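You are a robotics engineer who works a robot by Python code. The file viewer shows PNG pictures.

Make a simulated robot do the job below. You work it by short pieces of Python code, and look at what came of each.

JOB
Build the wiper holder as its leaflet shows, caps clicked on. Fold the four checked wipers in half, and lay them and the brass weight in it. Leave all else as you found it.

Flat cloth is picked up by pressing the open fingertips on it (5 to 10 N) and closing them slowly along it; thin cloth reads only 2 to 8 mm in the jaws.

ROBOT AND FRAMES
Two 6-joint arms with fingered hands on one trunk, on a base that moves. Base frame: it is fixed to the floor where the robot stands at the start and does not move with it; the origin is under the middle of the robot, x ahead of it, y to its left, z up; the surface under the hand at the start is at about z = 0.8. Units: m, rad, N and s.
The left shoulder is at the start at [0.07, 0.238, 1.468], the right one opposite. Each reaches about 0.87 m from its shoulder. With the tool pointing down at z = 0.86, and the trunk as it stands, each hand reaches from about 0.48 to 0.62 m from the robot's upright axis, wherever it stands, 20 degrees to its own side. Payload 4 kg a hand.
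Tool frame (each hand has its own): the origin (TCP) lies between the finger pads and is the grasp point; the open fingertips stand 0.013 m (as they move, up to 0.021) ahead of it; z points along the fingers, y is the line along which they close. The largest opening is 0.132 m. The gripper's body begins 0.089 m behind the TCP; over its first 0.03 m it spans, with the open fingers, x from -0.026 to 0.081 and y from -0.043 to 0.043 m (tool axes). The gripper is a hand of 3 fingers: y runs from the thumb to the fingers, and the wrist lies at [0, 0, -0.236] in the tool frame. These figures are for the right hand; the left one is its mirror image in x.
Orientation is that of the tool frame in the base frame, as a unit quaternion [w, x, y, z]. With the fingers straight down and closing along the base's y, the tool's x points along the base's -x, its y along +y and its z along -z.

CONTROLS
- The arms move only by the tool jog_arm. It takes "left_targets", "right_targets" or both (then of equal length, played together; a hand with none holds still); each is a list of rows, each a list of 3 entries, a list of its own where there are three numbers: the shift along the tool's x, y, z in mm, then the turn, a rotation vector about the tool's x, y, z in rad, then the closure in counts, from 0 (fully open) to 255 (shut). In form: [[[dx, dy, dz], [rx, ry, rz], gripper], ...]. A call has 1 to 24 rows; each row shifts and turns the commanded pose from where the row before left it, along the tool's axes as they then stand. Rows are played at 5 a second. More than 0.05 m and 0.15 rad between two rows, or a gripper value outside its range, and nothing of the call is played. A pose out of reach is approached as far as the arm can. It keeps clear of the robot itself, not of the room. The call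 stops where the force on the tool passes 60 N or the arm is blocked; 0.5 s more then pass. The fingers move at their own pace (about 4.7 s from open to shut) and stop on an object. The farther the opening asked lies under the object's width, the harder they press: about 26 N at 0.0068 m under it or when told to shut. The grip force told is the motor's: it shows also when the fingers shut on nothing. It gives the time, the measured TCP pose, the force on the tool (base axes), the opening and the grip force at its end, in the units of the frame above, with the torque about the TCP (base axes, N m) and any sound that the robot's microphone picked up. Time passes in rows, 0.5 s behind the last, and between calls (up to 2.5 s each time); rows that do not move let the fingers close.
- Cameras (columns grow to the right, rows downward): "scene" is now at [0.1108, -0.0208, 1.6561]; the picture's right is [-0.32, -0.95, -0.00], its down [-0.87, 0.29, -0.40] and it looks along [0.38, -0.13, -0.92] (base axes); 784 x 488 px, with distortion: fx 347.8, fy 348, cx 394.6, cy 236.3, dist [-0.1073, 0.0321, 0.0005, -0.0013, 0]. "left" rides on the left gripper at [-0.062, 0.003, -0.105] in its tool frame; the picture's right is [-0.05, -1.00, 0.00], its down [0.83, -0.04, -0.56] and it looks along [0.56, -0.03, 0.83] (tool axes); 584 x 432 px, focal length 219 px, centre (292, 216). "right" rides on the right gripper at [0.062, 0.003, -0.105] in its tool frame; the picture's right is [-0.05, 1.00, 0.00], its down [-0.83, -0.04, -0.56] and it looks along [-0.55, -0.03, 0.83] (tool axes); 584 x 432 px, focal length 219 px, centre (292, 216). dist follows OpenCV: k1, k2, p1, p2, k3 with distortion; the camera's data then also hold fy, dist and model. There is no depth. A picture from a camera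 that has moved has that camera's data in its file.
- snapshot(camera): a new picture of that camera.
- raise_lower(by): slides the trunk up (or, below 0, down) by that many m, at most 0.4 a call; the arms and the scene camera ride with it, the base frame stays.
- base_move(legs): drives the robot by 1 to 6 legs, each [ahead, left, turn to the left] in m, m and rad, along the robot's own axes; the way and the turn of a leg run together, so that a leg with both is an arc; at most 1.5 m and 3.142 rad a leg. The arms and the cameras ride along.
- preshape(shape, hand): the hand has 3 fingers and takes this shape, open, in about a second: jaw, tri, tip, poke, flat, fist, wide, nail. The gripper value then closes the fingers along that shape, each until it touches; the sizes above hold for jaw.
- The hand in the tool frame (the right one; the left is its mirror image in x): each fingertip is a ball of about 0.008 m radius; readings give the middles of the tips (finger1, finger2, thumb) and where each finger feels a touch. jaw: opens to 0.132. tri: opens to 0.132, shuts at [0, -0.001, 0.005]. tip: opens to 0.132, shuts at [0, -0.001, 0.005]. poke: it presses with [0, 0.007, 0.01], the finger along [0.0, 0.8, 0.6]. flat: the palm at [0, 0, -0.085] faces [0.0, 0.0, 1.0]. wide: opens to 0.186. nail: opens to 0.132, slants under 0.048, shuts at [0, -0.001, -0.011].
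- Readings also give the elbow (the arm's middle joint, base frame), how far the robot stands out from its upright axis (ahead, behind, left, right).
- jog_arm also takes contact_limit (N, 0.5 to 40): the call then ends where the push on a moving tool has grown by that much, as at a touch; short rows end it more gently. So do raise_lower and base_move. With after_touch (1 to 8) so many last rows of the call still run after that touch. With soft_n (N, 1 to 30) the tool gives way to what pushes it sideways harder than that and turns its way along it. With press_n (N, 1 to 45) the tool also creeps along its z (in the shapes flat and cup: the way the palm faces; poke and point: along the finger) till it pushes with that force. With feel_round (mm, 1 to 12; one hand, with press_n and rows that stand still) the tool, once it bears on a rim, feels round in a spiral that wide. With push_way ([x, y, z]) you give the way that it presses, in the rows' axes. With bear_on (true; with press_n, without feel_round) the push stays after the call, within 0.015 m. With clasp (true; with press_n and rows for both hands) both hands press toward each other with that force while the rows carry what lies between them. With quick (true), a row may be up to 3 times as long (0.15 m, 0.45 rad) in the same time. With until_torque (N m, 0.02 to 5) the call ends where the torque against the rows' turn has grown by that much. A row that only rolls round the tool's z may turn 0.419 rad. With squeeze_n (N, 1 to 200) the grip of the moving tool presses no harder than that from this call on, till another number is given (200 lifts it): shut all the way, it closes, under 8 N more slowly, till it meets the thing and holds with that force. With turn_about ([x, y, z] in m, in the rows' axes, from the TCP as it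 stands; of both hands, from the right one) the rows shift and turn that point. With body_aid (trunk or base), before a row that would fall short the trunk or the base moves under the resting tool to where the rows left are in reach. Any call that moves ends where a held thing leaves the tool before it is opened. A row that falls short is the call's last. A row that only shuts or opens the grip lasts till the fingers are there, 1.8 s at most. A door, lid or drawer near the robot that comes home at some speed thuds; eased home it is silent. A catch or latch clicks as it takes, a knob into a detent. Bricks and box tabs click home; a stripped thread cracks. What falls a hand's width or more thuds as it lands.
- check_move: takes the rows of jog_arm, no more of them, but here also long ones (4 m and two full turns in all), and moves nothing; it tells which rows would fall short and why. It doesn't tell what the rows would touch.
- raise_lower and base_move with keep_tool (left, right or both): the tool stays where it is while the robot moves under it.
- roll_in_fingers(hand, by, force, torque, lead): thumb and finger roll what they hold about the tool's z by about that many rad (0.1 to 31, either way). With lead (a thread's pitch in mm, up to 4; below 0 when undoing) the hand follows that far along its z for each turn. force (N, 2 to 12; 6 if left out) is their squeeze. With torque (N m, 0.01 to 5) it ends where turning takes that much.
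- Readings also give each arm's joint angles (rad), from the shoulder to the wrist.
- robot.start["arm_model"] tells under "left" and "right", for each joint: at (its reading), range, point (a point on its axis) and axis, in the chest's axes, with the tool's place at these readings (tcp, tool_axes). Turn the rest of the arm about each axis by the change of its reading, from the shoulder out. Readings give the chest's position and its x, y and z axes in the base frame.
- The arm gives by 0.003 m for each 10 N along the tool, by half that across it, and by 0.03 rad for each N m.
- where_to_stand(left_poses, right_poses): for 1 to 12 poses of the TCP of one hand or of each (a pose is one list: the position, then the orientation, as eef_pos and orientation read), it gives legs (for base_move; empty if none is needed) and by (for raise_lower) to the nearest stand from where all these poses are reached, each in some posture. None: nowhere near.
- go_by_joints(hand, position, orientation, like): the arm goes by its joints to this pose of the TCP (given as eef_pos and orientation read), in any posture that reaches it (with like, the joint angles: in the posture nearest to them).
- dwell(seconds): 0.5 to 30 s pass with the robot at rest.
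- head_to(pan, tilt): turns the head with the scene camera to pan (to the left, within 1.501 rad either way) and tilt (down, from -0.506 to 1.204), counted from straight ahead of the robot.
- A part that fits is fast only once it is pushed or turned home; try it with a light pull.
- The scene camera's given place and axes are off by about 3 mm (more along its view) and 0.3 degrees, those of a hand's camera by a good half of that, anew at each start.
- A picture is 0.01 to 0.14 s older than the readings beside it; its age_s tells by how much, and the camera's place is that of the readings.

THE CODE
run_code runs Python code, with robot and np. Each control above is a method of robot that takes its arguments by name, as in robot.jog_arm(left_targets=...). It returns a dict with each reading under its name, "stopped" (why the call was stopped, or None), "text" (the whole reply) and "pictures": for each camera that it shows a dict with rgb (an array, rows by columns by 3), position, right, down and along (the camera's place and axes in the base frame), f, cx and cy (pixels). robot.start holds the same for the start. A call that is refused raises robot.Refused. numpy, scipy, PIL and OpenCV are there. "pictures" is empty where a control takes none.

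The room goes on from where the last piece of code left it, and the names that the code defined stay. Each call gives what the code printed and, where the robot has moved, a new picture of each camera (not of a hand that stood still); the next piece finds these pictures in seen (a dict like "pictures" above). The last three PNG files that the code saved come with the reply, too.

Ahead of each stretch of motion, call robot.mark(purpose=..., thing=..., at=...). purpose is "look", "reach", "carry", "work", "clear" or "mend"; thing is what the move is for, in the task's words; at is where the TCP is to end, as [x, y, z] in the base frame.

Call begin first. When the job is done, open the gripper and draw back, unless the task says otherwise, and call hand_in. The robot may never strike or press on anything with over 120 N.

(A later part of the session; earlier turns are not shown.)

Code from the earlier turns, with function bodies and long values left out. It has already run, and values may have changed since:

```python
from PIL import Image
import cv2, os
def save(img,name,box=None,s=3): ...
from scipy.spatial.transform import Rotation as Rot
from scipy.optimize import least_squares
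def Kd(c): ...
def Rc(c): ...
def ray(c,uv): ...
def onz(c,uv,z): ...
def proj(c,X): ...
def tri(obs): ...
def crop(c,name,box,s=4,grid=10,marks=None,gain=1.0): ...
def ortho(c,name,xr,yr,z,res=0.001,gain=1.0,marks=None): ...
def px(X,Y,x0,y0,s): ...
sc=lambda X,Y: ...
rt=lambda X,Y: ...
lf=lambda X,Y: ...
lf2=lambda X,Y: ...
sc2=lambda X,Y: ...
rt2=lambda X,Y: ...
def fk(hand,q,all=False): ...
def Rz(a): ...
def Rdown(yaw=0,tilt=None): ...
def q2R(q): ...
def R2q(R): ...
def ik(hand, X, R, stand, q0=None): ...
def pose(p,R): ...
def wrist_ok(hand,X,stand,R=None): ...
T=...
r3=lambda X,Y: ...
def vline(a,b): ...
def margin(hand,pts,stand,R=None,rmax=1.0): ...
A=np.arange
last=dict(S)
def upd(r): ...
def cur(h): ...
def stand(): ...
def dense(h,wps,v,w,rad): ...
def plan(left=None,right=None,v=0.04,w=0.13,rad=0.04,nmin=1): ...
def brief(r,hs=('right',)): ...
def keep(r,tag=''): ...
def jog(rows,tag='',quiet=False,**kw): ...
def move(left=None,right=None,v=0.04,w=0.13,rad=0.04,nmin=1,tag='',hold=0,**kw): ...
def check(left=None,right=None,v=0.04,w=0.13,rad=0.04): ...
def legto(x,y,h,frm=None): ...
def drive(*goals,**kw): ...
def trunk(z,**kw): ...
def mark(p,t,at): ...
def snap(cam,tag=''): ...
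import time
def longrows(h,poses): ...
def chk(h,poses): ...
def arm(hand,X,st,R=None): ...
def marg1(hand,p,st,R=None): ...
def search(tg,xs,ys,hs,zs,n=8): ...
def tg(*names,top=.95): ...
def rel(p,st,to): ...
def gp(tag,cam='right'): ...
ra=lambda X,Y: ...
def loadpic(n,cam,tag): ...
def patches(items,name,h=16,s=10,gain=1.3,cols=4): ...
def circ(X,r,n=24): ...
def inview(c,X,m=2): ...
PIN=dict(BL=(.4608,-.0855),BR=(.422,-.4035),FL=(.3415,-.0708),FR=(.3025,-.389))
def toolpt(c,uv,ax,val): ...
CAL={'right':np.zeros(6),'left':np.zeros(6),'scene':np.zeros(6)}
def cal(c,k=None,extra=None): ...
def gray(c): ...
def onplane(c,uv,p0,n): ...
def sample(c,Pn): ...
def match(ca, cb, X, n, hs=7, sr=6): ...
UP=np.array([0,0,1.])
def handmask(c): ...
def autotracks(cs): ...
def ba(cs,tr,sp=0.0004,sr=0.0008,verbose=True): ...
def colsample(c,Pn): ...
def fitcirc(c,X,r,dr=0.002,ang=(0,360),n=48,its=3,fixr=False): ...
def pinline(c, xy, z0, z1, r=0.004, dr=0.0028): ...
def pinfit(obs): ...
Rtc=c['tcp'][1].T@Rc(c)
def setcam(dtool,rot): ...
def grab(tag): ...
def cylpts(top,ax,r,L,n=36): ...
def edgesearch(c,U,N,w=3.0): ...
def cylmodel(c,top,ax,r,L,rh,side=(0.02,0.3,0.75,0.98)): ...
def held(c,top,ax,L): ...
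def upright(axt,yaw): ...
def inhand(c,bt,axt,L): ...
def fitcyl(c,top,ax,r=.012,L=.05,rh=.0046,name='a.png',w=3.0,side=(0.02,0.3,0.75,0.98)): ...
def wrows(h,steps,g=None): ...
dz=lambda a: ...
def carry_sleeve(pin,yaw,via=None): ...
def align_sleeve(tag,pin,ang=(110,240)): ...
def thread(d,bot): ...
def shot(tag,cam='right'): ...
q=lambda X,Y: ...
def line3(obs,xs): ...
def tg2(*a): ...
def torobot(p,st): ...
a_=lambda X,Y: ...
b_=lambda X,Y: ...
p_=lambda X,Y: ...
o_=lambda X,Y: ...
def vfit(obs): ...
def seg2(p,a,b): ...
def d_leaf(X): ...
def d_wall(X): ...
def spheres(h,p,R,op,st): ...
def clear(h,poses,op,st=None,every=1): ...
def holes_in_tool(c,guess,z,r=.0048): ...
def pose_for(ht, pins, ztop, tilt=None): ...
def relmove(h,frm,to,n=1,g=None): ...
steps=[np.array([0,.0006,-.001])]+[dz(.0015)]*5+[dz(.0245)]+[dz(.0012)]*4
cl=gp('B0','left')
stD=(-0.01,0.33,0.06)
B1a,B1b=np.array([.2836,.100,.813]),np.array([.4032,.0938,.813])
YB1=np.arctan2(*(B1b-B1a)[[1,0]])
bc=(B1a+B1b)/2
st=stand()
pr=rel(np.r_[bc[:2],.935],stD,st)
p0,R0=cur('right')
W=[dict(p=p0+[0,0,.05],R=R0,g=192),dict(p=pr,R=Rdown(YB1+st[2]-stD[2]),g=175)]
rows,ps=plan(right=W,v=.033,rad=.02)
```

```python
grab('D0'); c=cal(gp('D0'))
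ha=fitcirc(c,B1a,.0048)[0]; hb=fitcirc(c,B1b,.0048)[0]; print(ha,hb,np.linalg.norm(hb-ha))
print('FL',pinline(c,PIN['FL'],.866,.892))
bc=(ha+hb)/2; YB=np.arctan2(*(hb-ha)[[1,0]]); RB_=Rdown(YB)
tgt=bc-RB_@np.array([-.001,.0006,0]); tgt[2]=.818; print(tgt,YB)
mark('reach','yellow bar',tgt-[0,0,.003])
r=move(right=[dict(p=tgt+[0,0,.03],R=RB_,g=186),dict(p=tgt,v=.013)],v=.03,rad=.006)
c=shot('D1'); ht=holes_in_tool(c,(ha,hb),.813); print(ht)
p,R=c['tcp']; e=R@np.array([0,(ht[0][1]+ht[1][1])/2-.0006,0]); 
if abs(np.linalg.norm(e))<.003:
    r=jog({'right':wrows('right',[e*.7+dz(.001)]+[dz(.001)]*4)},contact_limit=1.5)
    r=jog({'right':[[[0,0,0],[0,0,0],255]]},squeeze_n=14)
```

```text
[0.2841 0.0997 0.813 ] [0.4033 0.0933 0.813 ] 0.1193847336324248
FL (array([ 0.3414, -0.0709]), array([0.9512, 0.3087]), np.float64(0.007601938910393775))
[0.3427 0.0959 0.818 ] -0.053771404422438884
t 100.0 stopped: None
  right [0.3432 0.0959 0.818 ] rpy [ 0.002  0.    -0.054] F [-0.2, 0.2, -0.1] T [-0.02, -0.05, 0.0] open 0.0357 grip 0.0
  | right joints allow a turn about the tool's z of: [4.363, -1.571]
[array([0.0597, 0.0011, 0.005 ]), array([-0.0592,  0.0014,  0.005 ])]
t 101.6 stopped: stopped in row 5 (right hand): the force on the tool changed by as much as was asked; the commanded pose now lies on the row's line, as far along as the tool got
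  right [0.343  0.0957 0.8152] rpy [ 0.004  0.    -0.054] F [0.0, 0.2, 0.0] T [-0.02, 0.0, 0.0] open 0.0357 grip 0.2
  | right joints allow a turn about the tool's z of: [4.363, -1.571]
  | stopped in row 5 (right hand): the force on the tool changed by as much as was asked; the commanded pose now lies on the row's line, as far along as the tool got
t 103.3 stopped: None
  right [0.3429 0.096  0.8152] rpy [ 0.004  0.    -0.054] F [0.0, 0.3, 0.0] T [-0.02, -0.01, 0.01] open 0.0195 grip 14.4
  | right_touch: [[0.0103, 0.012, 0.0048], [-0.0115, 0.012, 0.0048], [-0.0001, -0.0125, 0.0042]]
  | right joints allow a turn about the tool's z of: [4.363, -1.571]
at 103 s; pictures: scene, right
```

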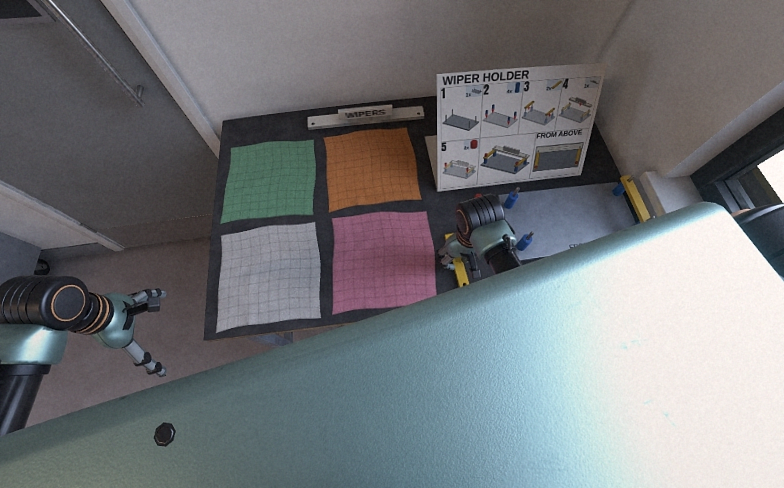

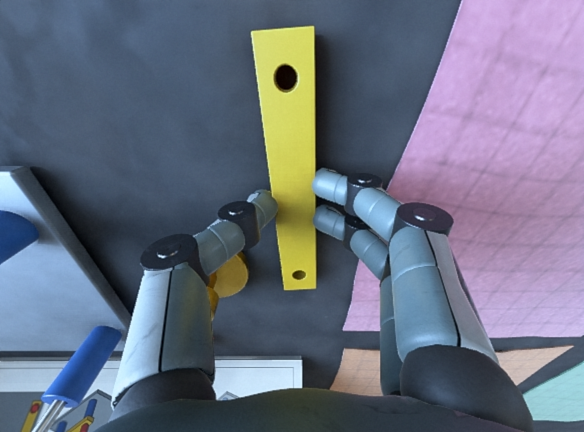

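```python
grab('D2'); c=cal(gp('D2'))
ht=holes_in_tool(c,(ha,hb),.8125); print(ht,np.linalg.norm(ht[1]-ht[0]))
tgt,R=pose_for(ht,(PIN['FL'],PIN['BL']),.9135); print(tgt)
p0,R0=cur('right')
W=[dict(p=p0+[0,0,.015],v=.012),dict(p=p0+[.01,-.01,.11]),dict(p=tgt+[0,0,.016],R=R),dict(p=tgt,v=.01)]
check(right=W+[dict(p=tgt-[0,0,.04])],rad=.04)
mark('carry','yellow bar',tgt-[0,0,.04])
r=move(right=W,v=.035,rad=.04)
c=shot('D3'); p,R=c['tcp']; hw=[p+R@h for h in ht]; hm=[fitcirc(c,h,.0048)[0] for h in hw]; print(hw,hm,PIN['FL'],PIN['BL'])
crop(c,'a.png',(262,52,312,102),12,gain=1.3,marks=np.vstack([proj(c,circ(hm[0],.0048,12)),proj(c,circ((*PIN['FL'],.8975),.0018,8))]))
```

```text
[array([ 0.0593, -0.    ,  0.0027]), array([-0.0608,  0.0014,  0.0027])] 0.12008833430519718
[ 0.4001 -0.0787  0.9162]
12 rows: every row is in reach
right fingertips at the last pose, as now bent (base frame): [[0.39, -0.059, 0.87], [0.414, -0.062, 0.871], [0.397, -0.096, 0.872]]
t 105.9 stopped: None
  right [ 0.4004 -0.0787  0.9163] rpy [-0.002 -0.004 -0.136] F [0.0, 0.2, -0.5] T [-0.02, -0.01, 0.0] open 0.0195 grip 13.8
  | right_touch: [[0.0106, 0.0122, 0.0047], [-0.0117, 0.0123, 0.0054], [-0.0001, -0.0122, 0.0042]]
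  | right joints allow a turn about the tool's z of: [4.189, -1.745]
[array([ 0.3416, -0.0706,  0.9133]), array([ 0.4608, -0.0854,  0.9137])] [array([ 0.3415, -0.0705,  0.9133]), array([ 0.4612, -0.0857,  0.9137])] [ 0.3414 -0.0709] [ 0.4605 -0.0853]
at 106 s; pictures: scene, right, a.png
```

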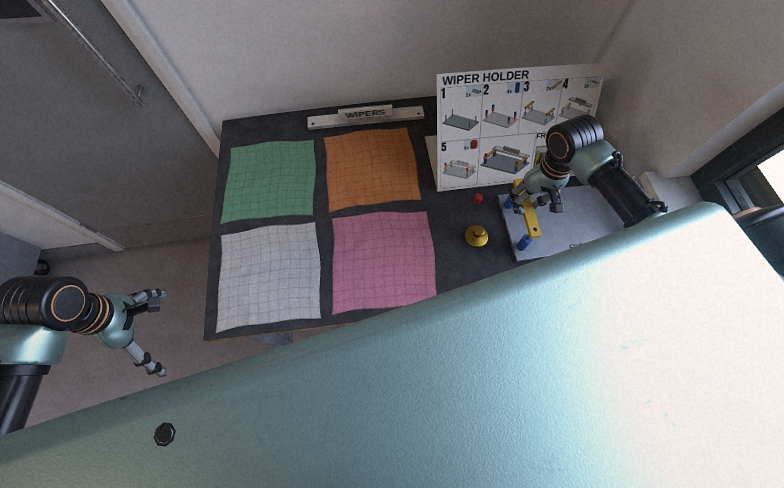

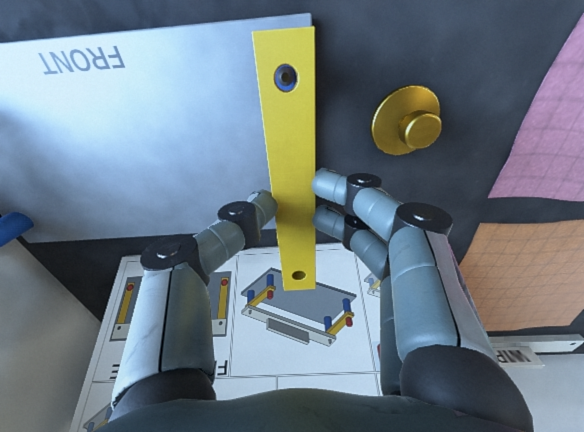

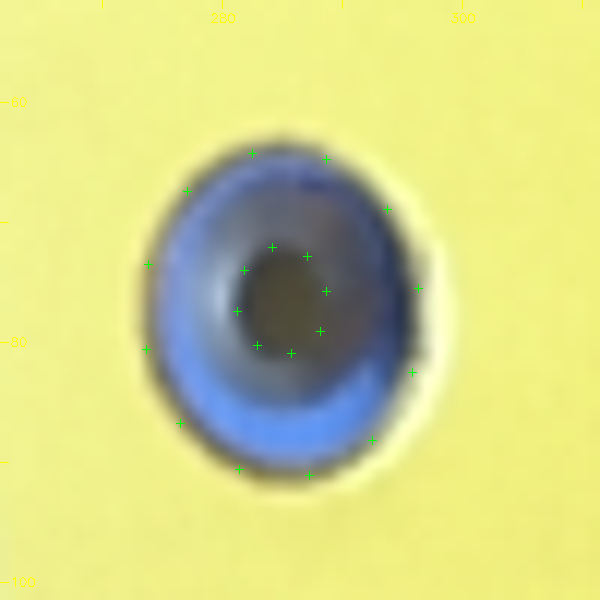

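```python
steps=[dz(.003)]+[dz(.0015)]*5+[dz(.0245)]+[dz(.0012)]*4
mark('carry','yellow bar',cur('right')[0]+np.sum(steps,0))
r=jog({'right':wrows('right',steps)},contact_limit=3.5)
crop(gp('D0'),'a.png',(270,330,584,410),5,gain=1.3)
crop(gp('D0','scene'),'b.png',(290,85,450,140),9,gain=1.3)
crop(gp('D3'),'c.png',(470,300,584,400),8,gain=1.3)
```

```text
t 109.1 stopped: None
  right [ 0.4005 -0.0786  0.8771] rpy [-0.002 -0.006 -0.136] F [-0.1, 0.0, 0.1] T [0.0, 0.0, 0.0] open 0.0195 grip 14.3
  | right_touch: [[0.0114, 0.0119, 0.005], [-0.0127, 0.0118, 0.0058], [0.0005, -0.0126, 0.0042]]
  | right joints allow a turn about the tool's z of: [4.189, -1.571]
at 109 s; pictures: scene, right, a.png, b.png, c.png
```

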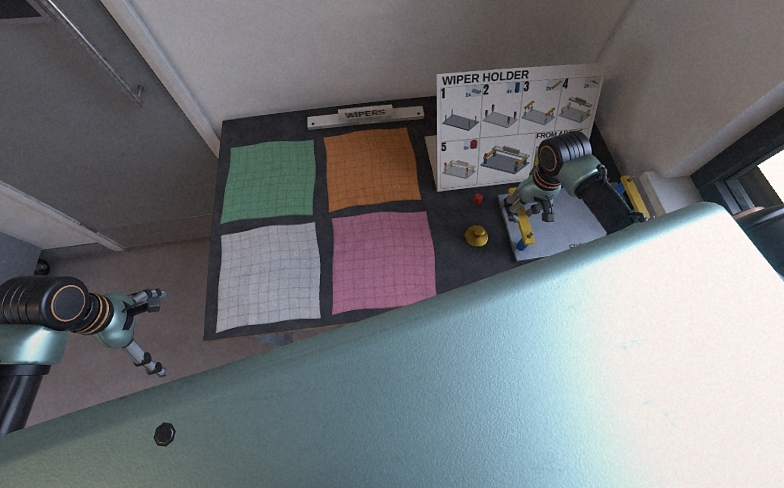

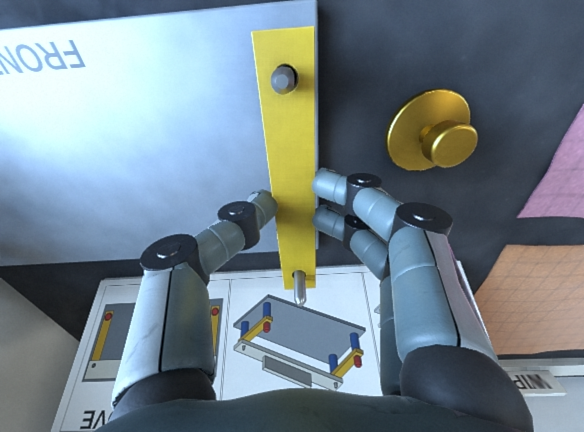

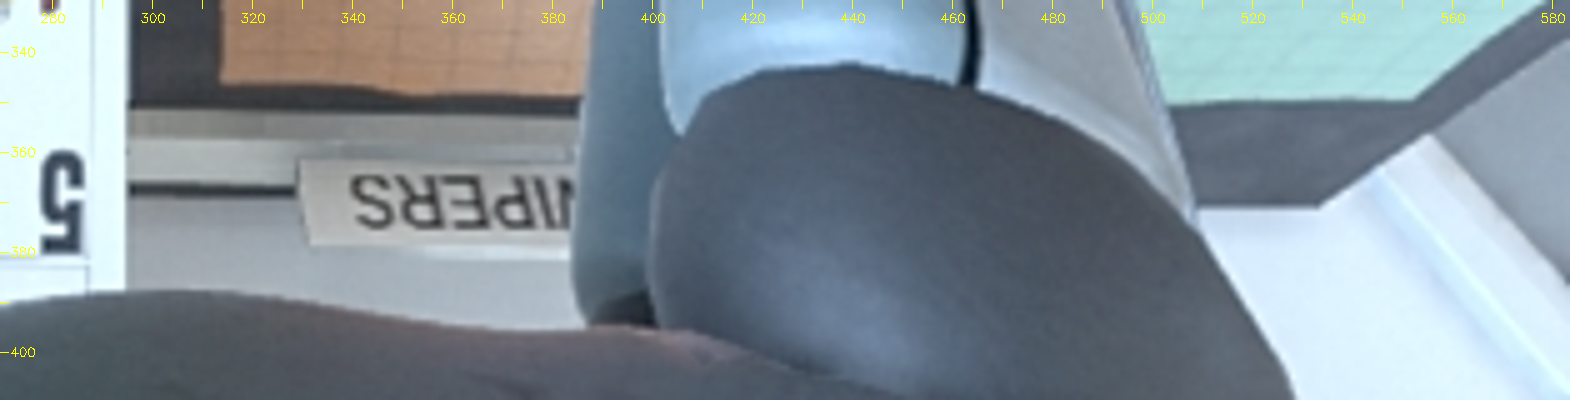

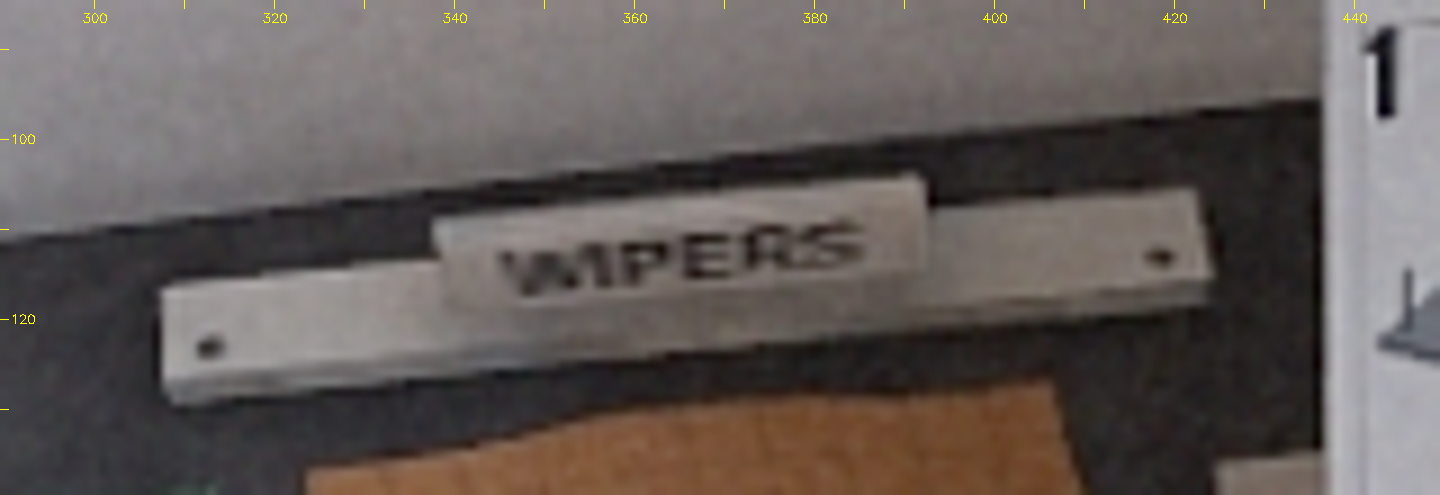

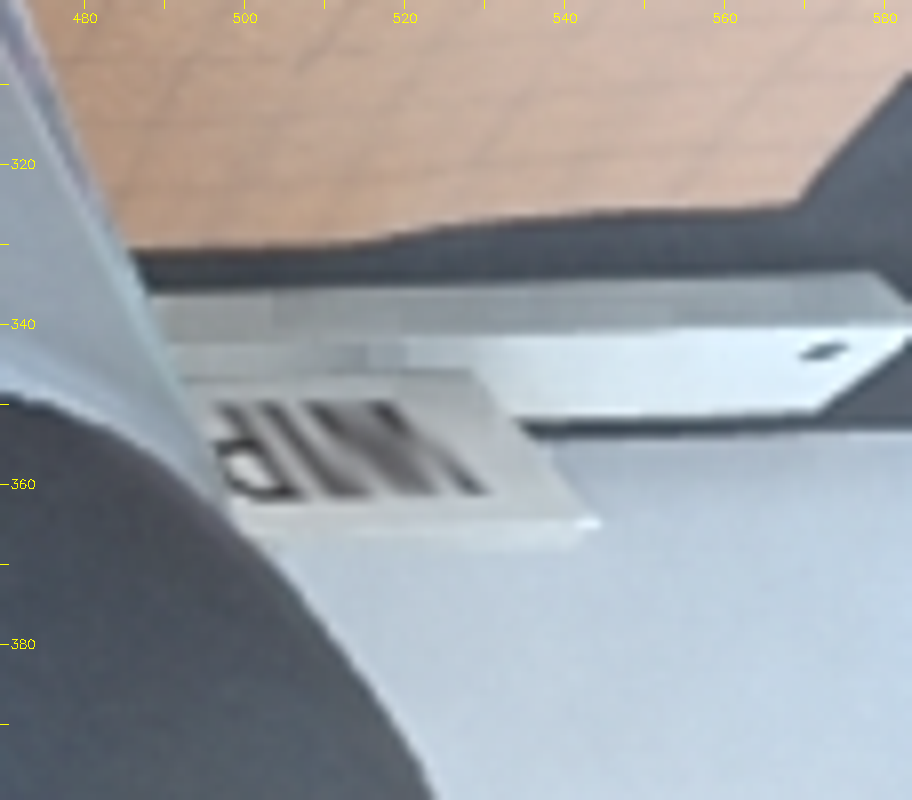

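```python
grab('D4')
cs=[gp(t) for t in('start','park','A0','A3','A8','B0','B4','D0','D3')]+[gp('start','left'),gp('park','left'),gp('B0','left')]+[gp(t,'scene') for t in('park','A14','B0','D0')]
t=time.time(); tr=autotracks(cs); print(len(tr),time.time()-t)
k,X=ba(cs,tr); print(time.time()-t)
m=X[:,2]<0.81; print('cloth z',np.percentile(X[m,2],[25,50,75]),m.sum()); print('current',CAL['right']*1000, 'tool',Rtc@k['right'][:3]*1000)
```

```text
733 4.936279296875
median px err 0.5169142215425672 -> 0.06539438703927394
left [-0.3029  1.8964  1.9448  0.4958  1.2446 -4.1726] +- [0.3714 0.804  1.0878 1.2287 0.9641 0.8835]
right [-0.7937  0.0094 -3.311  -1.2821  3.1913 -1.3832] +- [0.4036 0.7975 1.0633 0.8145 0.7508 0.6865]
scene [-0.0944 -0.4821  5.588   0.6293 -2.2191 -2.3327] +- [0.6579 0.8827 1.2311 0.9005 0.7878 0.7451]
   start right [ 0.32 -0.01  0.1  -0.03 -0.22 -0.02]
   park right [ 0.13 -0.19  0.01 -0.22 -0.25 -0.63]
   A0 right [-0.06  0.51 -0.14 -0.51  0.33 -0.05]
   A3 right [-0.23 -0.34  0.16  0.72  0.46  0.36]
   A8 right [-0.22  0.33  0.29 -0.11  0.02  0.12]
   B0 right [-0.19  0.09  0.37  0.03 -0.24  0.65]
   B4 right [ 0.26 -0.44 -0.    0.59  0.34  0.12]
   D0 right [ 0.17 -0.16 -0.58 -0.15 -0.12 -0.75]
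   D3 right [-0.21  0.21 -0.35 -0.37 -0.2   0.14]
   start left [-0.04 -0.1  -0.21  0.18 -0.36  0.44]
   park left [ 0.05  0.24  0.22 -0.14  0.33 -0.37]
   B0 left [-0.03 -0.06  0.06 -0.02  0.09 -0.24]
   park scene [-0.05  0.15 -0.26  0.03 -0.17 -0.29]
   A14 scene [ 0.22 -0.25  0.35 -0.04  0.16  0.26]
   B0 scene [-0.08  0.07 -0.11  0.15 -0.42  0.04]
   D0 scene [-0.1   0.02  0.12 -0.13  0.39 -0.05]
8.628004550933838
cloth z [0.8047 0.805  0.8054] 108
current [-1.3806 -1.1853 -0.793  -2.2273  3.3065 -1.0579] tool [ 1.8712 -0.695  -2.7583]
at 109 s; pictures: none, as the robot has not moved
```

```python
import inspect
def ba2(cs,tr,fixed=('right',),sp=0.0004,sr=0.0008):
    raws=[c.get('raw',c) for c in cs]; cams=sorted(set(c['cam'] for c in raws))
    I=np.array([i for _,o in tr for i,_ in o]); J=np.array([k for k,(_,o) in enumerate(tr) for _ in o])
    Dn=np.array([Rc(raws[i]).T@ray(raws[i],uv) for _,o in tr for i,uv in o]); F=np.array([raws[i]['f'] for i in I])
    R0=np.array([Rc(c) for c in raws]); O0=np.array([c['position'] for c in raws]); ci=np.array([cams.index(c['cam']) for c in raws]); nc=len(cams)
    Wt=np.ones(len(I)); base=np.array([CAL[c] if c in fixed else np.zeros(6) for c in cams]); X0=np.array([t[0] for t in tr])
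    def solve(v):
        k=(base+v[:6*nc].reshape(-1,6))[ci]+v[6*nc:].reshape(-1,6)
        R=R0@Rot.from_rotvec(k[:,3:]).as_matrix(); O=O0+np.einsum('nij,nj->ni',R0,k[:,:3])
        d=np.einsum('nij,nj->ni',R[I],Dn); M=np.eye(3)-d[:,:,None]*d[:,None,:]
        w=(Wt/np.linalg.norm(X0[J]-O[I],axis=1))**2
        Aa=np.zeros((len(tr),3,3))+1e-6*np.eye(3);b=1e-6*X0.copy()
        np.add.at(Aa,J,M*w[:,None,None]);np.add.at(b,J,np.einsum('nij,nj->ni',M,O[I])*w[:,None])
        X=np.linalg.solve(Aa,b[...,None])[...,0]
        xc=np.einsum('nji,nj->ni',R[I],X[J]-O[I]); xc/=np.linalg.norm(xc,axis=1)[:,None]
        return X,(xc-Dn)*F[:,None]
    sig=np.r_[np.concatenate([[1e-6]*6 if c in fixed else [.004]*3+[.006]*3 for c in cams]),np.tile([sp]*3+[sr]*3,len(raws))]
    def f(v): return np.r_[(solve(v*sig)[1]*Wt[:,None]).ravel()/0.25,v]
    v=np.zeros(len(sig))
    for it in range(3):
        s=least_squares(f,v); v=s.x; X,e=solve(v*sig); en=np.linalg.norm(e,axis=1); Wt=1/np.sqrt(1+(en/0.3)**2)
    v=v*sig; return {c:base[i]+v[6*i:6*i+6] for i,c in enumerate(cams)},X
k2,X=ba2(cs,tr); print({a:b*1000 for a,b in k2.items()}); m=X[:,2]<0.81; print('cloth z',np.percentile(X[m,2],[10,25,50,75,90]))
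CAL['left']=k2['left']; CAL['scene']=k2['scene']
d0=lambda X,Y:(cal(gp('D0')),px(X,Y,270,330,5)); sD=lambda X,Y:(cal(gp('D0','scene')),px(X,Y,290,85,9)); d3=lambda X,Y:(cal(gp('D3')),px(X,Y,470,300,8))
sA=lambda X,Y:(cal(gp('A14','scene')),px(X,Y,270,80,10)); sP=lambda X,Y:(cal(gp('park','scene')),px(X,Y,170,120,9)); lB=lambda X,Y:(cal(gp('B0','left')),px(X,Y,0,40,6))
print('fin base right front',tri([d0(299,160),lB(181,241),sD(928,272)]))
print('fin top left back',tri([d3(572,549),sD(433,217),sA(394,178),sP(368,316)]))
print('fin top left front',tri([d3(600,520),sD(437,242),sA(398,198)]))
print('fin top right back',tri([sD(921,174),sA(921,129),sP(854,231)]))
print('hole L',tri([d3(823,351),sD(210,347),sA(159,313),sP(182,453)]))
for z in(.8135,.817):
  print(z,'holes',onz(*sD(210,347),z),onz(*sD(1160,256),z),onz(*sA(159,313),z),onz(*sA(1194,225),z))
  print('corners',[onz(*sD(*q_),z) for q_ in[(162,290),(164,381),(1196,188),(1214,277)]])
print('rail front bottom',onz(*d3(872,271),.8015),onz(*lB(215,3),.8015),onz(*lB(650,800),.8015))
print('table back edge',onz(*lB(3,495),.8015),onz(*lB(437,1043),.8015),onz(*d0(1322,206),.8015))
```

```text
{'left': array([-0.2692,  0.2312,  3.8312,  0.7001,  0.6198, -4.5354]), 'right': array([-1.3806, -1.1853, -0.793 , -2.2273,  3.3065, -1.0579]), 'scene': array([ 0.4573,  0.5246,  8.3115,  1.2099, -2.5398, -2.1226])}
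cloth z [0.8019 0.8023 0.8026 0.8029 0.8032]
fin base right front (array([0.834 , 0.1374, 0.8153]), [array([0.1, 0. ]), array([-0.3, -1.2]), array([-0.2, -0.1])])
fin top left back (array([0.8685, 0.2943, 0.846 ]), [array([ 0.2, -0.3]), array([-0. ,  0.2]), array([ 0.1, -0.4]), array([ 0. , -0.1])])
fin top left front (array([0.8575, 0.295 , 0.8461]), [array([-0.2,  0.7]), array([-0.1,  0.1]), array([-0.1,  0.2])])
fin top right back (array([0.8481, 0.1358, 0.8452]), [array([-0.2,  0.1]), array([0.4, 0.2]), array([-0.2, -0.2])])
hole L (array([0.8651, 0.3752, 0.8124]), [array([-0.3,  0.1]), array([0., 0.]), array([0.1, 0. ]), array([-0.3,  0.1])])
0.8135 holes [0.8641 0.3752 0.8135] [0.8233 0.0588 0.8135] [0.8642 0.3753 0.8135] [0.8227 0.0588 0.8135]
corners [array([0.8935, 0.3875, 0.8135]), array([0.8535, 0.3921, 0.8135]), array([0.8502, 0.0382, 0.8135]), array([0.8099, 0.0438, 0.8135])]
0.817 holes [0.8607 0.375  0.817 ] [0.8201 0.0599 0.817 ] [0.8605 0.3747 0.817 ] [0.8192 0.0595 0.817 ]
corners [array([0.89  , 0.3872, 0.817 ]), array([0.8502, 0.3918, 0.817 ]), array([0.847 , 0.0394, 0.817 ]), array([0.8068, 0.045 , 0.817 ])]
rail front bottom [0.8523 0.3905 0.8015] [0.8168 0.1097 0.8015] [0.8343 0.2414 0.8015]
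table back edge [0.9149 0.1651 0.8015] [0.9237 0.2879 0.8015] [0.9652 0.6506 0.8015]
at 109 s; pictures: none, as the robot has not moved
```

```python
stC=(0.22,0.30,0.29); RAILC=np.array([.8525,.2155,.834]); YR=-np.pi/2-.129
print([round(float(marg1('right',(.8525,.2155,z),stC+(zc,))),3) for zc in(1.36,1.38,1.40) for z in(.83,.93)])
st=stand(); pC=np.array([.745,.225,.955]); pr=rel(pC,stC,st); Rp=Rdown(YR+st[2]-stC[2]); print(pr)
p0,R0=cur('right')
W=[dict(p=p0+[0,0,.05],R=R0,g=190),dict(p=pr,R=Rp,g=178)]
rows,ps=plan(right=W,v=.033,rad=.02); clear('right',ps['right'],.04); check(right=W)
for s in np.linspace(0,1,5):
    s_=tuple(np.array(st[:3])*(1-s)+np.array(stC)*s)+(1.43,); clear('right',[(rel(pr,st,s_),Rz(s_[2]-st[2])@Rp)],.04,s_)
clear('right',[(RAILC,Rdown(YR))],.035,stC+(1.38,))
```

```text
[0.195, 0.237, 0.154, 0.259, 0.111, 0.256]
[0.4845 0.143  0.955 ]
[(0.1089, ('leaf', 'tip'), 14), (0.1108, ('leaf', 'mid'), 14), (0.1108, ('leaf', 'pip'), 14), (0.1114, ('leaf', 'dip'), 14), (0.1313, ('leaf', 'prox'), 14), (0.1548, ('leaf', 'palm'), 14)]
16 rows: every row is in reach
right fingertips at the last pose, as now bent (base frame): [[0.503, 0.15, 0.947], [0.496, 0.127, 0.948], [0.466, 0.15, 0.949]]
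[(0.1112, ('leaf', 'tip'), 0), (0.1123, ('leaf', 'pip'), 0), (0.1125, ('leaf', 'mid'), 0), (0.1133, ('leaf', 'dip'), 0), (0.1327, ('leaf', 'prox'), 0), (0.1554, ('leaf', 'palm'), 0)]
[(0.0729, ('leaf', 'pip'), 0), (0.074, ('leaf', 'mid'), 0), (0.0754, ('leaf', 'dip'), 0), (0.0759, ('leaf', 'tip'), 0), (0.0905, ('leaf', 'prox'), 0), (0.114, ('leaf', 'palm'), 0)]
[(0.072, ('leaf', 'pip'), 0), (0.0739, ('leaf', 'mid'), 0), (0.0758, ('leaf', 'dip'), 0), (0.0789, ('leaf', 'prox'), 0), (0.0818, ('leaf', 'tip'), 0), (0.0936, ('leaf', 'palm'), 0)]
[(0.1015, ('leaf', 'pip'), 0), (0.1025, ('leaf', 'palm'), 0), (0.1031, ('leaf', 'prox'), 0), (0.1032, ('leaf', 'mid'), 0), (0.1058, ('leaf', 'dip'), 0), (0.1111, ('leaf', 'wrist'), 0)]
[(0.1258, ('wall', 'pip'), 0), (0.1303, ('leaf', 'fore'), 0), (0.1314, ('leaf', 'palm'), 0), (0.1348, ('wall', 'mid'), 0), (0.1354, ('leaf', 'wrist'), 0), (0.1363, ('wall', 'prox'), 0)]
[(0.0188, ('wall', 'pip'), 0), (0.0283, ('wall', 'mid'), 0), (0.0288, ('wall', 'prox'), 0), (0.035, ('wall', 'wrist'), 0), (0.037, ('wall', 'palm'), 0), (0.0378, ('wall', 'dip'), 0)]
at 109 s; pictures: scene
```

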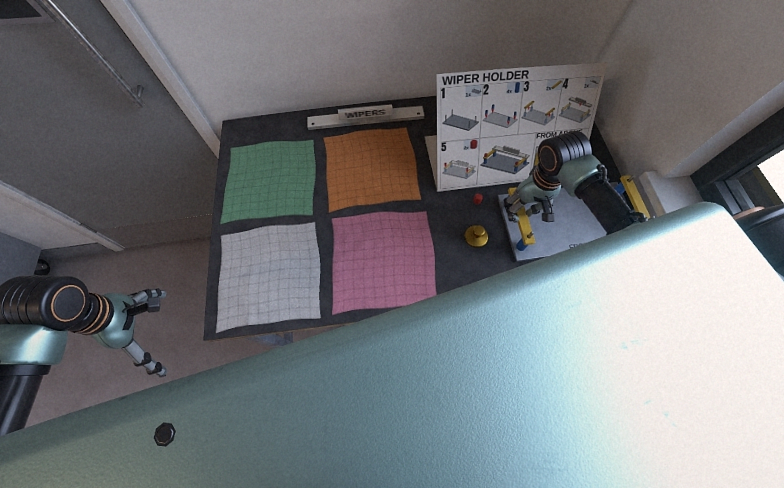

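```python
mark('clear','yellow bar',p0+[0,0,.05])
r=jog({'right':[[[0,0,0],[0,0,0],192]]},quiet=True)
mark('reach','white rail',RAILC)
r=move(right=W,v=.04,w=.14,rad=.02)
r=drive(stC)
if not r['stopped']: r=trunk(1.39)
```

```text
t 113.8 stopped: None
  right [0.484  0.1445 0.9554] rpy [-0.002 -0.006 -1.912] F [-0.2, 0.1, -0.1] T [-0.01, -0.05, 0.0] open 0.0398 grip 0.0
  | right joints allow a turn about the tool's z of: [2.443, -3.316]
t 116.1 stopped: None
  left [0.4393 0.7585 0.963 ] rpy [-0.003 -0.002 -1.283] F [0.2, -0.6, -0.3] T [0.1, 0.02, -0.01] open 0.132 grip 0.0
  right [0.7452 0.2232 0.955 ] rpy [-0.004 -0.005 -1.697] F [0.2, 0.0, 0.3] T [0.01, 0.03, 0.01] open 0.0398 grip 0.1
stand (0.2234, 0.2974, 0.288, 1.43) [0.55, 0.26, 0.54, 0.3]
t 117.2 stopped: None
  left [0.4385 0.7585 0.9237] rpy [-0.002 -0.001 -1.283] F [-0.1, 0.0, -0.2] T [0.0, -0.02, 0.01] open 0.132 grip 0.1
  right [0.7449 0.2231 0.9161] rpy [-0.001 -0.004 -1.697] F [0.0, 0.1, 0.0] T [0.0, -0.02, 0.0] open 0.0398 grip 0.2
stand (0.2233, 0.2974, 0.289, 1.3899)
at 117 s; pictures: scene, right, left
```

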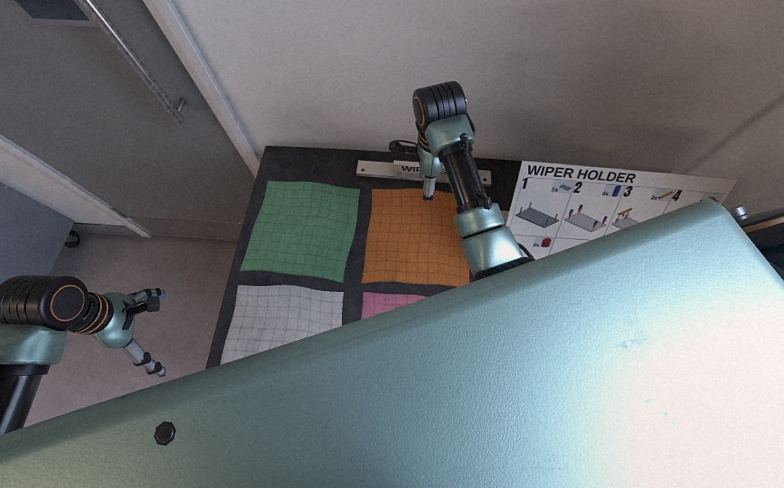

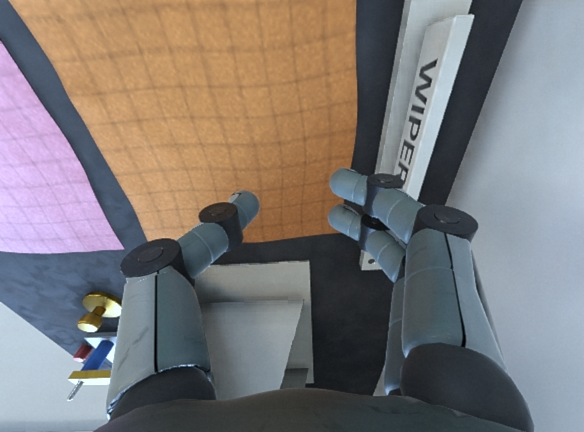

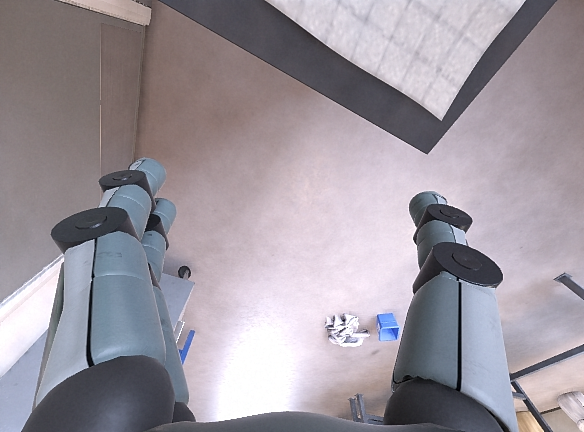

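```python
grab('C0'); c=cal(gp('C0'))
print('fin top corners',onz(c,(455,16),.846),onz(c,(474,14),.846),'holeR',onz(c,(371,261),.8135))
R=Rdown(YR); tgt=RAILC-R@np.array([0,.0008,0]); tgt[2]=.867
mark('reach','white rail',RAILC)
r=move(right=[dict(p=tgt+[-.025,.002,.01],R=R,g=196),dict(p=tgt,v=.015)],v=.03,rad=.015)
```

```text
fin top corners [0.8561 0.2948 0.846 ] [0.867  0.2938 0.846 ] holeR [0.8217 0.0595 0.8135]
t 118.8 stopped: None
  right [0.8515 0.2159 0.8665] rpy [-0.002  0.001 -1.697] F [-0.2, 0.1, 0.0] T [0.0, -0.03, 0.0] open 0.0295 grip 0.1
  | right joints allow a turn about the tool's z of: [2.618, -3.316]
at 119 s; pictures: scene, right
```

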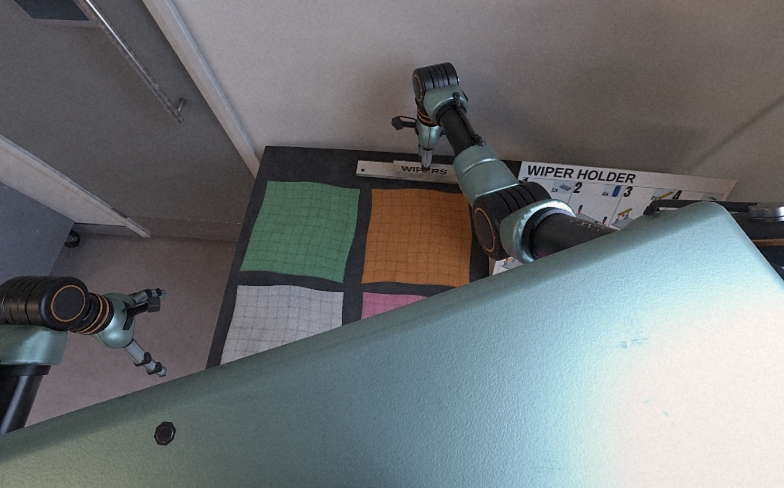

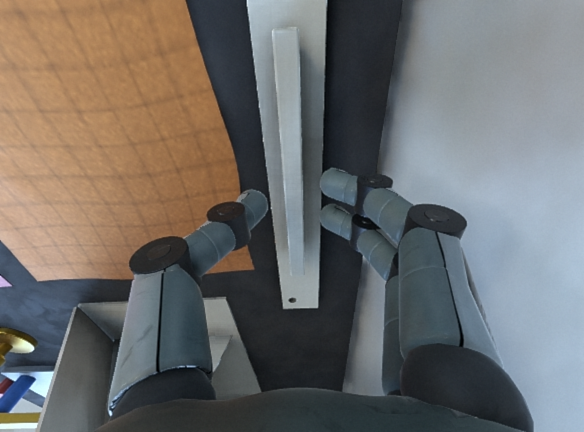

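```python
grab('C1'); c=cal(gp('C1')); print(c['tcp'][0])
def fitedge(c,a,b,w=0.002,n=40):
    a,b=np.array(a,float),np.array(b,float); t=(b-a)/np.linalg.norm(b-a); nn=np.cross(UP,t); nn/=np.linalg.norm(nn)
    Pn=a+np.linspace(0,1,n)[:,None]*(b-a); ts=np.linspace(-w,w,41)
    v,u=colsample(c,Pn[:,None,:]+ts[None,:,None]*nn); g=np.linalg.norm(np.gradient(v,axis=1),axis=2); g=cv2.GaussianBlur(g,(0,0),sigmaX=2,sigmaY=.01); j=g.argmax(1)
    ok=(j>0)&(j<40)&(u.min((1,2))>0); s_=np.linspace(0,1,n)[ok]; o=ts[j][ok]
    s=least_squares(lambda p:p[0]*(1-s_)+p[1]*s_-o,[0,0],loss='cauchy',f_scale=.0002)
    return a+nn*s.x[0],b+nn*s.x[1],np.median(np.abs(s.fun))
crop(c,'a.png',(230,0,350,320),4.5,gain=1.0)
hR=fitcirc(c,onz(c,(292,300),.8135),.0048); print(hR)
e1=fitedge(c,onz(c,(247,5),.8135),onz(c,(283,303),.8135),.003); e2=fitedge(c,onz(c,(326,5),.8135),onz(c,(318,303),.8135),.003); print(e1,e2)
for e in(e1,e2): print(np.arctan2(*(e[0]-e[1])[[1,0]])-np.pi/2)
print('fin',[onz(c,uv,.846) for uv in[(273,29),(297,27),(290,275),(303,275)]])
```

```text
[0.8515 0.2177 0.8664]
(array([0.8228, 0.0597, 0.8135]), np.float64(0.0044984586774810655), np.float64(0.000166404593447769))
(array([0.8439, 0.3111, 0.8135]), array([0.8104, 0.0559, 0.8135]), np.float64(7.978633034054912e-05)) (array([0.8853, 0.3037, 0.8135]), array([0.8519, 0.0484, 0.8135]), np.float64(7.99286618591075e-05))
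-0.13066916148064212
-0.1298530149572623
fin [array([0.8568, 0.295 , 0.846 ]), array([0.8672, 0.2938, 0.846 ]), array([0.8354, 0.1383, 0.846 ]), array([0.8461, 0.1364, 0.846 ])]
at 119 s; pictures: a.png
```

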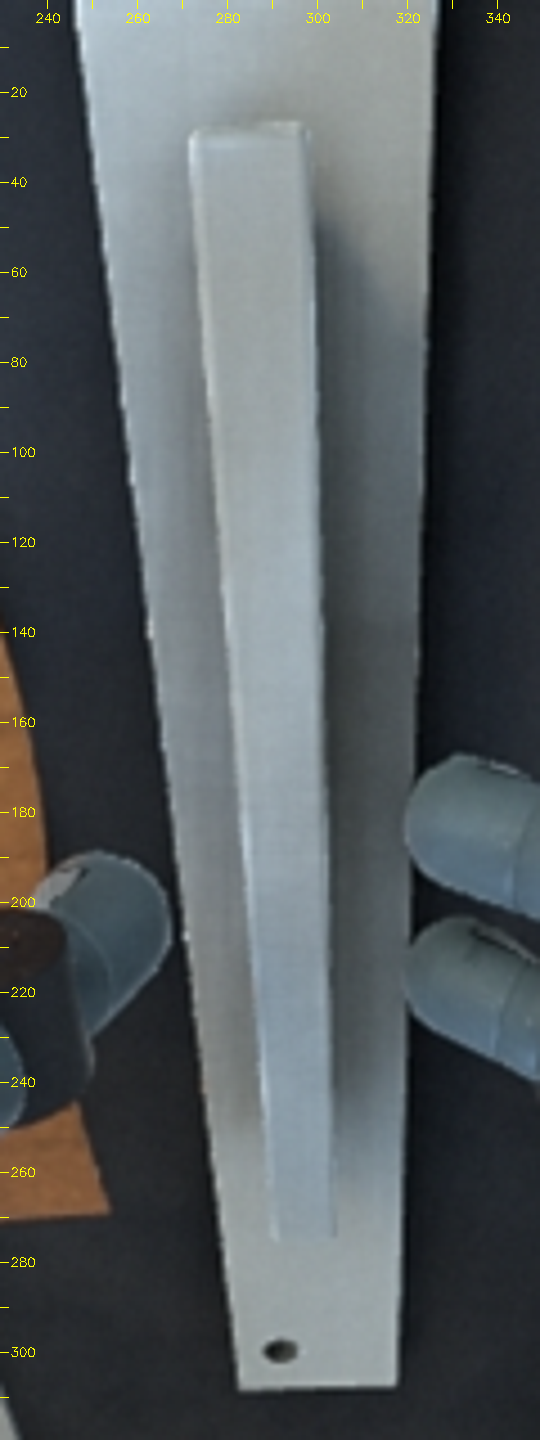

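```python
YR=-np.pi/2-.130; R=Rdown(YR); tgt=np.array([.8514,.2159,.833])-R@np.array([-.001,.0006,0])
mark('reach','white rail',tgt)
r=jog({'right':relmove('right',c['tcp'],(tgt,R),3)})
r=jog({'right':[[[0,0,0],[0,0,0],255]]},squeeze_n=24)
print(last['right_fingertips'])
```

```text
t 119.9 stopped: None
  right [0.8503 0.215  0.8332] rpy [-0.003 -0.    -1.705] F [-0.2, 0.3, 0.2] T [-0.04, -0.03, 0.0] open 0.0295 grip 0.0
  | right joints allow a turn about the tool's z of: [2.618, -3.316]
t 121.5 stopped: None
  right [0.8505 0.2149 0.8326] rpy [-0.003 -0.    -1.705] F [0.2, 0.2, 0.1] T [-0.02, -0.03, 0.01] open 0.008 grip 24.6
  | right_touch: [[0.0113, 0.0062, 0.0047], [-0.0117, 0.0058, 0.0049], [-0.0009, -0.0065, 0.0034]]
  | right joints allow a turn about the tool's z of: [2.618, -3.316]
[[0.0126, 0.0114, 0.005], [-0.012, 0.0117, 0.0049], [-0.0008, -0.0127, 0.0027]]
at 122 s; pictures: scene, right
```

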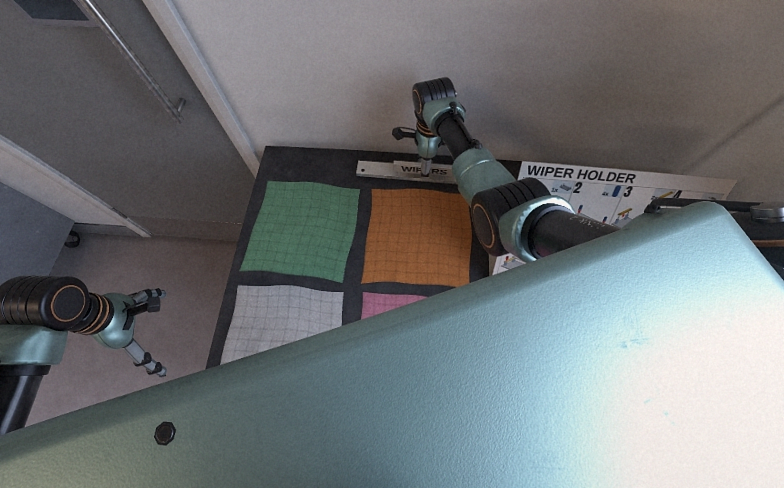

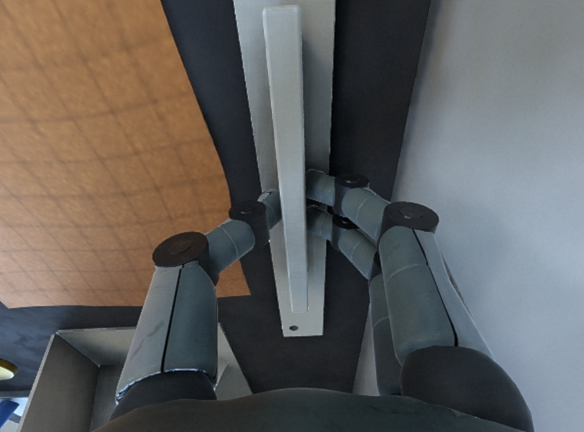

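```python
grab('C2'); c=cal(gp('C2')); p,R=c['tcp']
hR2=fitcirc(c,hR[0],.0046); e1=fitedge(c,e1[0]+(e1[1]-e1[0])*.08,e1[0]+(e1[1]-e1[0])*.4); e2=fitedge(c,e2[0]+(e2[1]-e2[0])*.08,e2[0]+(e2[1]-e2[0])*.4); print(hR2,e1,e2)
T.update(rail=(.450,-.245,.905),cap1=(.4975,-.0135,.816),cap2=(.266,-.097,.816),FLc=(.3414,-.071,.90),FRc=(.304,-.389,.90))
print(search(tg2(('rail',(.905,.96)),('cap1',(.816,.93)),('cap2',(.816,.93)),('FLc',(.89,.93)),('FRc',(.89,.93))),A(-.22,.1,.03),A(0,.37,.03),A(-.2,.41,.05),(1.39,1.42,1.45),14))
print(search(tg2(('rail',(.905,.96)),('cap1',(.816,.93)),('cap2',(.816,.93)),('FLc',(.89,.93)),('FRc',(.89,.93))),A(-.22,.1,.03),A(0,.37,.03),A(.1,.41,.05),(1.39,1.42,1.45),5))
c0_=cal(gp('C0')); print('stand foot',onz(c0_,(310,261),.803),onz(c0_,(302,299),.803),onz(c,(57,330),.803))
W=[dict(p=p+[-.002,0,.02],v=.012),dict(p=(.835,.255,.915)),dict(p=(.80,.282,.95))]
check(right=W); print([marg1('right',w['p'],stand()) for w in W])
```

```text
(array([0.8222, 0.0594, 0.8135]), np.float64(0.004682262831016164), np.float64(0.0001244542718500806)) (array([0.8404, 0.2908, 0.8135]), array([0.8296, 0.2092, 0.8135]), np.float64(5.789965707102122e-05)) (array([0.8818, 0.2834, 0.8135]), array([0.871 , 0.2017, 0.8135]), np.float64(8.365543916771876e-05))
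[[ 0.133 -0.01   0.3   -0.15   1.42 ]
 [ 0.13   0.02   0.3   -0.15   1.45 ]
 [ 0.122  0.02   0.33  -0.2    1.39 ]
 [ 0.12  -0.04   0.27  -0.15   1.39 ]
 [ 0.116 -0.01   0.3   -0.15   1.39 ]
 [ 0.116  0.05   0.33  -0.2    1.42 ]
 [ 0.116 -0.04   0.3   -0.15   1.39 ]
 [ 0.115 -0.01   0.3   -0.2    1.39 ]
 [ 0.114  0.08   0.33  -0.2    1.45 ]
 [ 0.114 -0.04   0.3   -0.1    1.39 ]
 [ 0.114 -0.01   0.27  -0.1    1.45 ]
 [ 0.112 -0.01   0.33  -0.15   1.39 ]
 [ 0.112 -0.04   0.27  -0.1    1.39 ]
 [ 0.111 -0.07   0.21  -0.05   1.39 ]]
[[ 0.075 -0.07   0.18   0.1    1.45 ]
 [ 0.074 -0.07   0.24   0.1    1.45 ]
 [ 0.073 -0.07   0.21   0.1    1.45 ]
 [ 0.071 -0.07   0.27   0.1    1.45 ]
 [ 0.067 -0.07   0.15   0.1    1.45 ]]
stand foot [0.7414 0.0631 0.803 ] [ 0.7175 -0.0196  0.803 ] [0.5551 0.0863 0.803 ]
6 rows: every row is in reach
right fingertips at the last pose, as now bent (base frame): [[0.812, 0.293, 0.945], [0.809, 0.269, 0.945], [0.788, 0.284, 0.947]]
[np.float64(0.20082672951176095), np.float64(0.15070518469160316), np.float64(0.03919486004461889)]
at 122 s; pictures: scene
```

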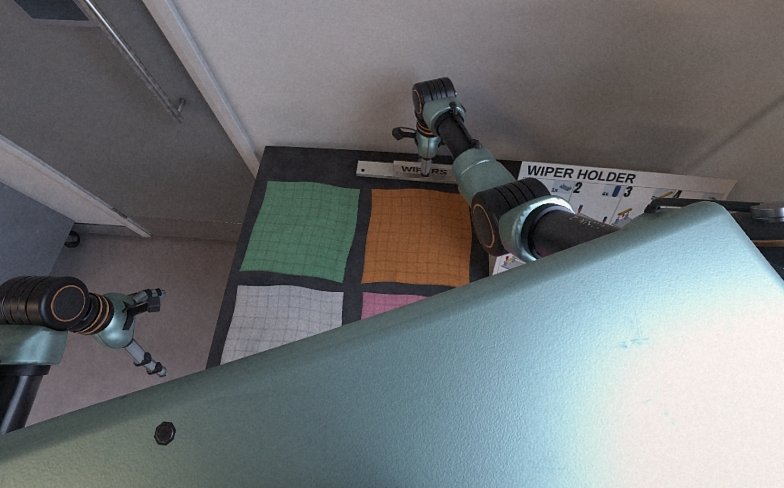

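```python
pc2,Rc2=c['tcp']
dirL=(e1[0]-e1[1])/np.linalg.norm(e1[0]-e1[1])+(e2[0]-e2[1])/np.linalg.norm(e2[0]-e2[1]); dirL/=np.linalg.norm(dirL)
print(dirL,np.arctan2(dirL[1],dirL[0])-np.pi/2)
RH=[Rc2.T@(hR2[0]-pc2),Rc2.T@(hR2[0]+.32*dirL-pc2)]; print(RH)
mark('carry','white rail',(.80,.282,.95))
r=move(right=W,v=.028)
c=shot('C3'); p,R=c['tcp']; print(R.T@(fitcirc(c,p+R@RH[0],.0046)[0]-p))
a=gp('C2')['rgb'].astype(int);b=gp('C3')['rgb'].astype(int)
Image.fromarray(np.hstack([a[:350,220:350],b[:350,220:350]]).astype(np.uint8)).resize((780,1050)).save('a.png')
```

```text
[0.1304 0.9915 0.    ] -0.13080676341742148
[array([-0.1596, -0.0069,  0.0188]), array([ 0.1604, -0.0081,  0.0194])]
t 123.6 stopped: None
  right [0.7991 0.2826 0.95  ] rpy [-0.003 -0.    -1.705] F [0.3, 0.1, -2.1] T [0.0, 0.04, 0.0] open 0.0077 grip 24.1
  | right_touch: [[0.0128, 0.0062, 0.0045], [-0.0122, 0.0063, 0.0055], [-0.0003, -0.0063, 0.0041]]
  | right joints allow a turn about the tool's z of: [2.443, -3.316]
[-0.1584 -0.0079  0.0188]
at 124 s; pictures: scene, right, a.png
```

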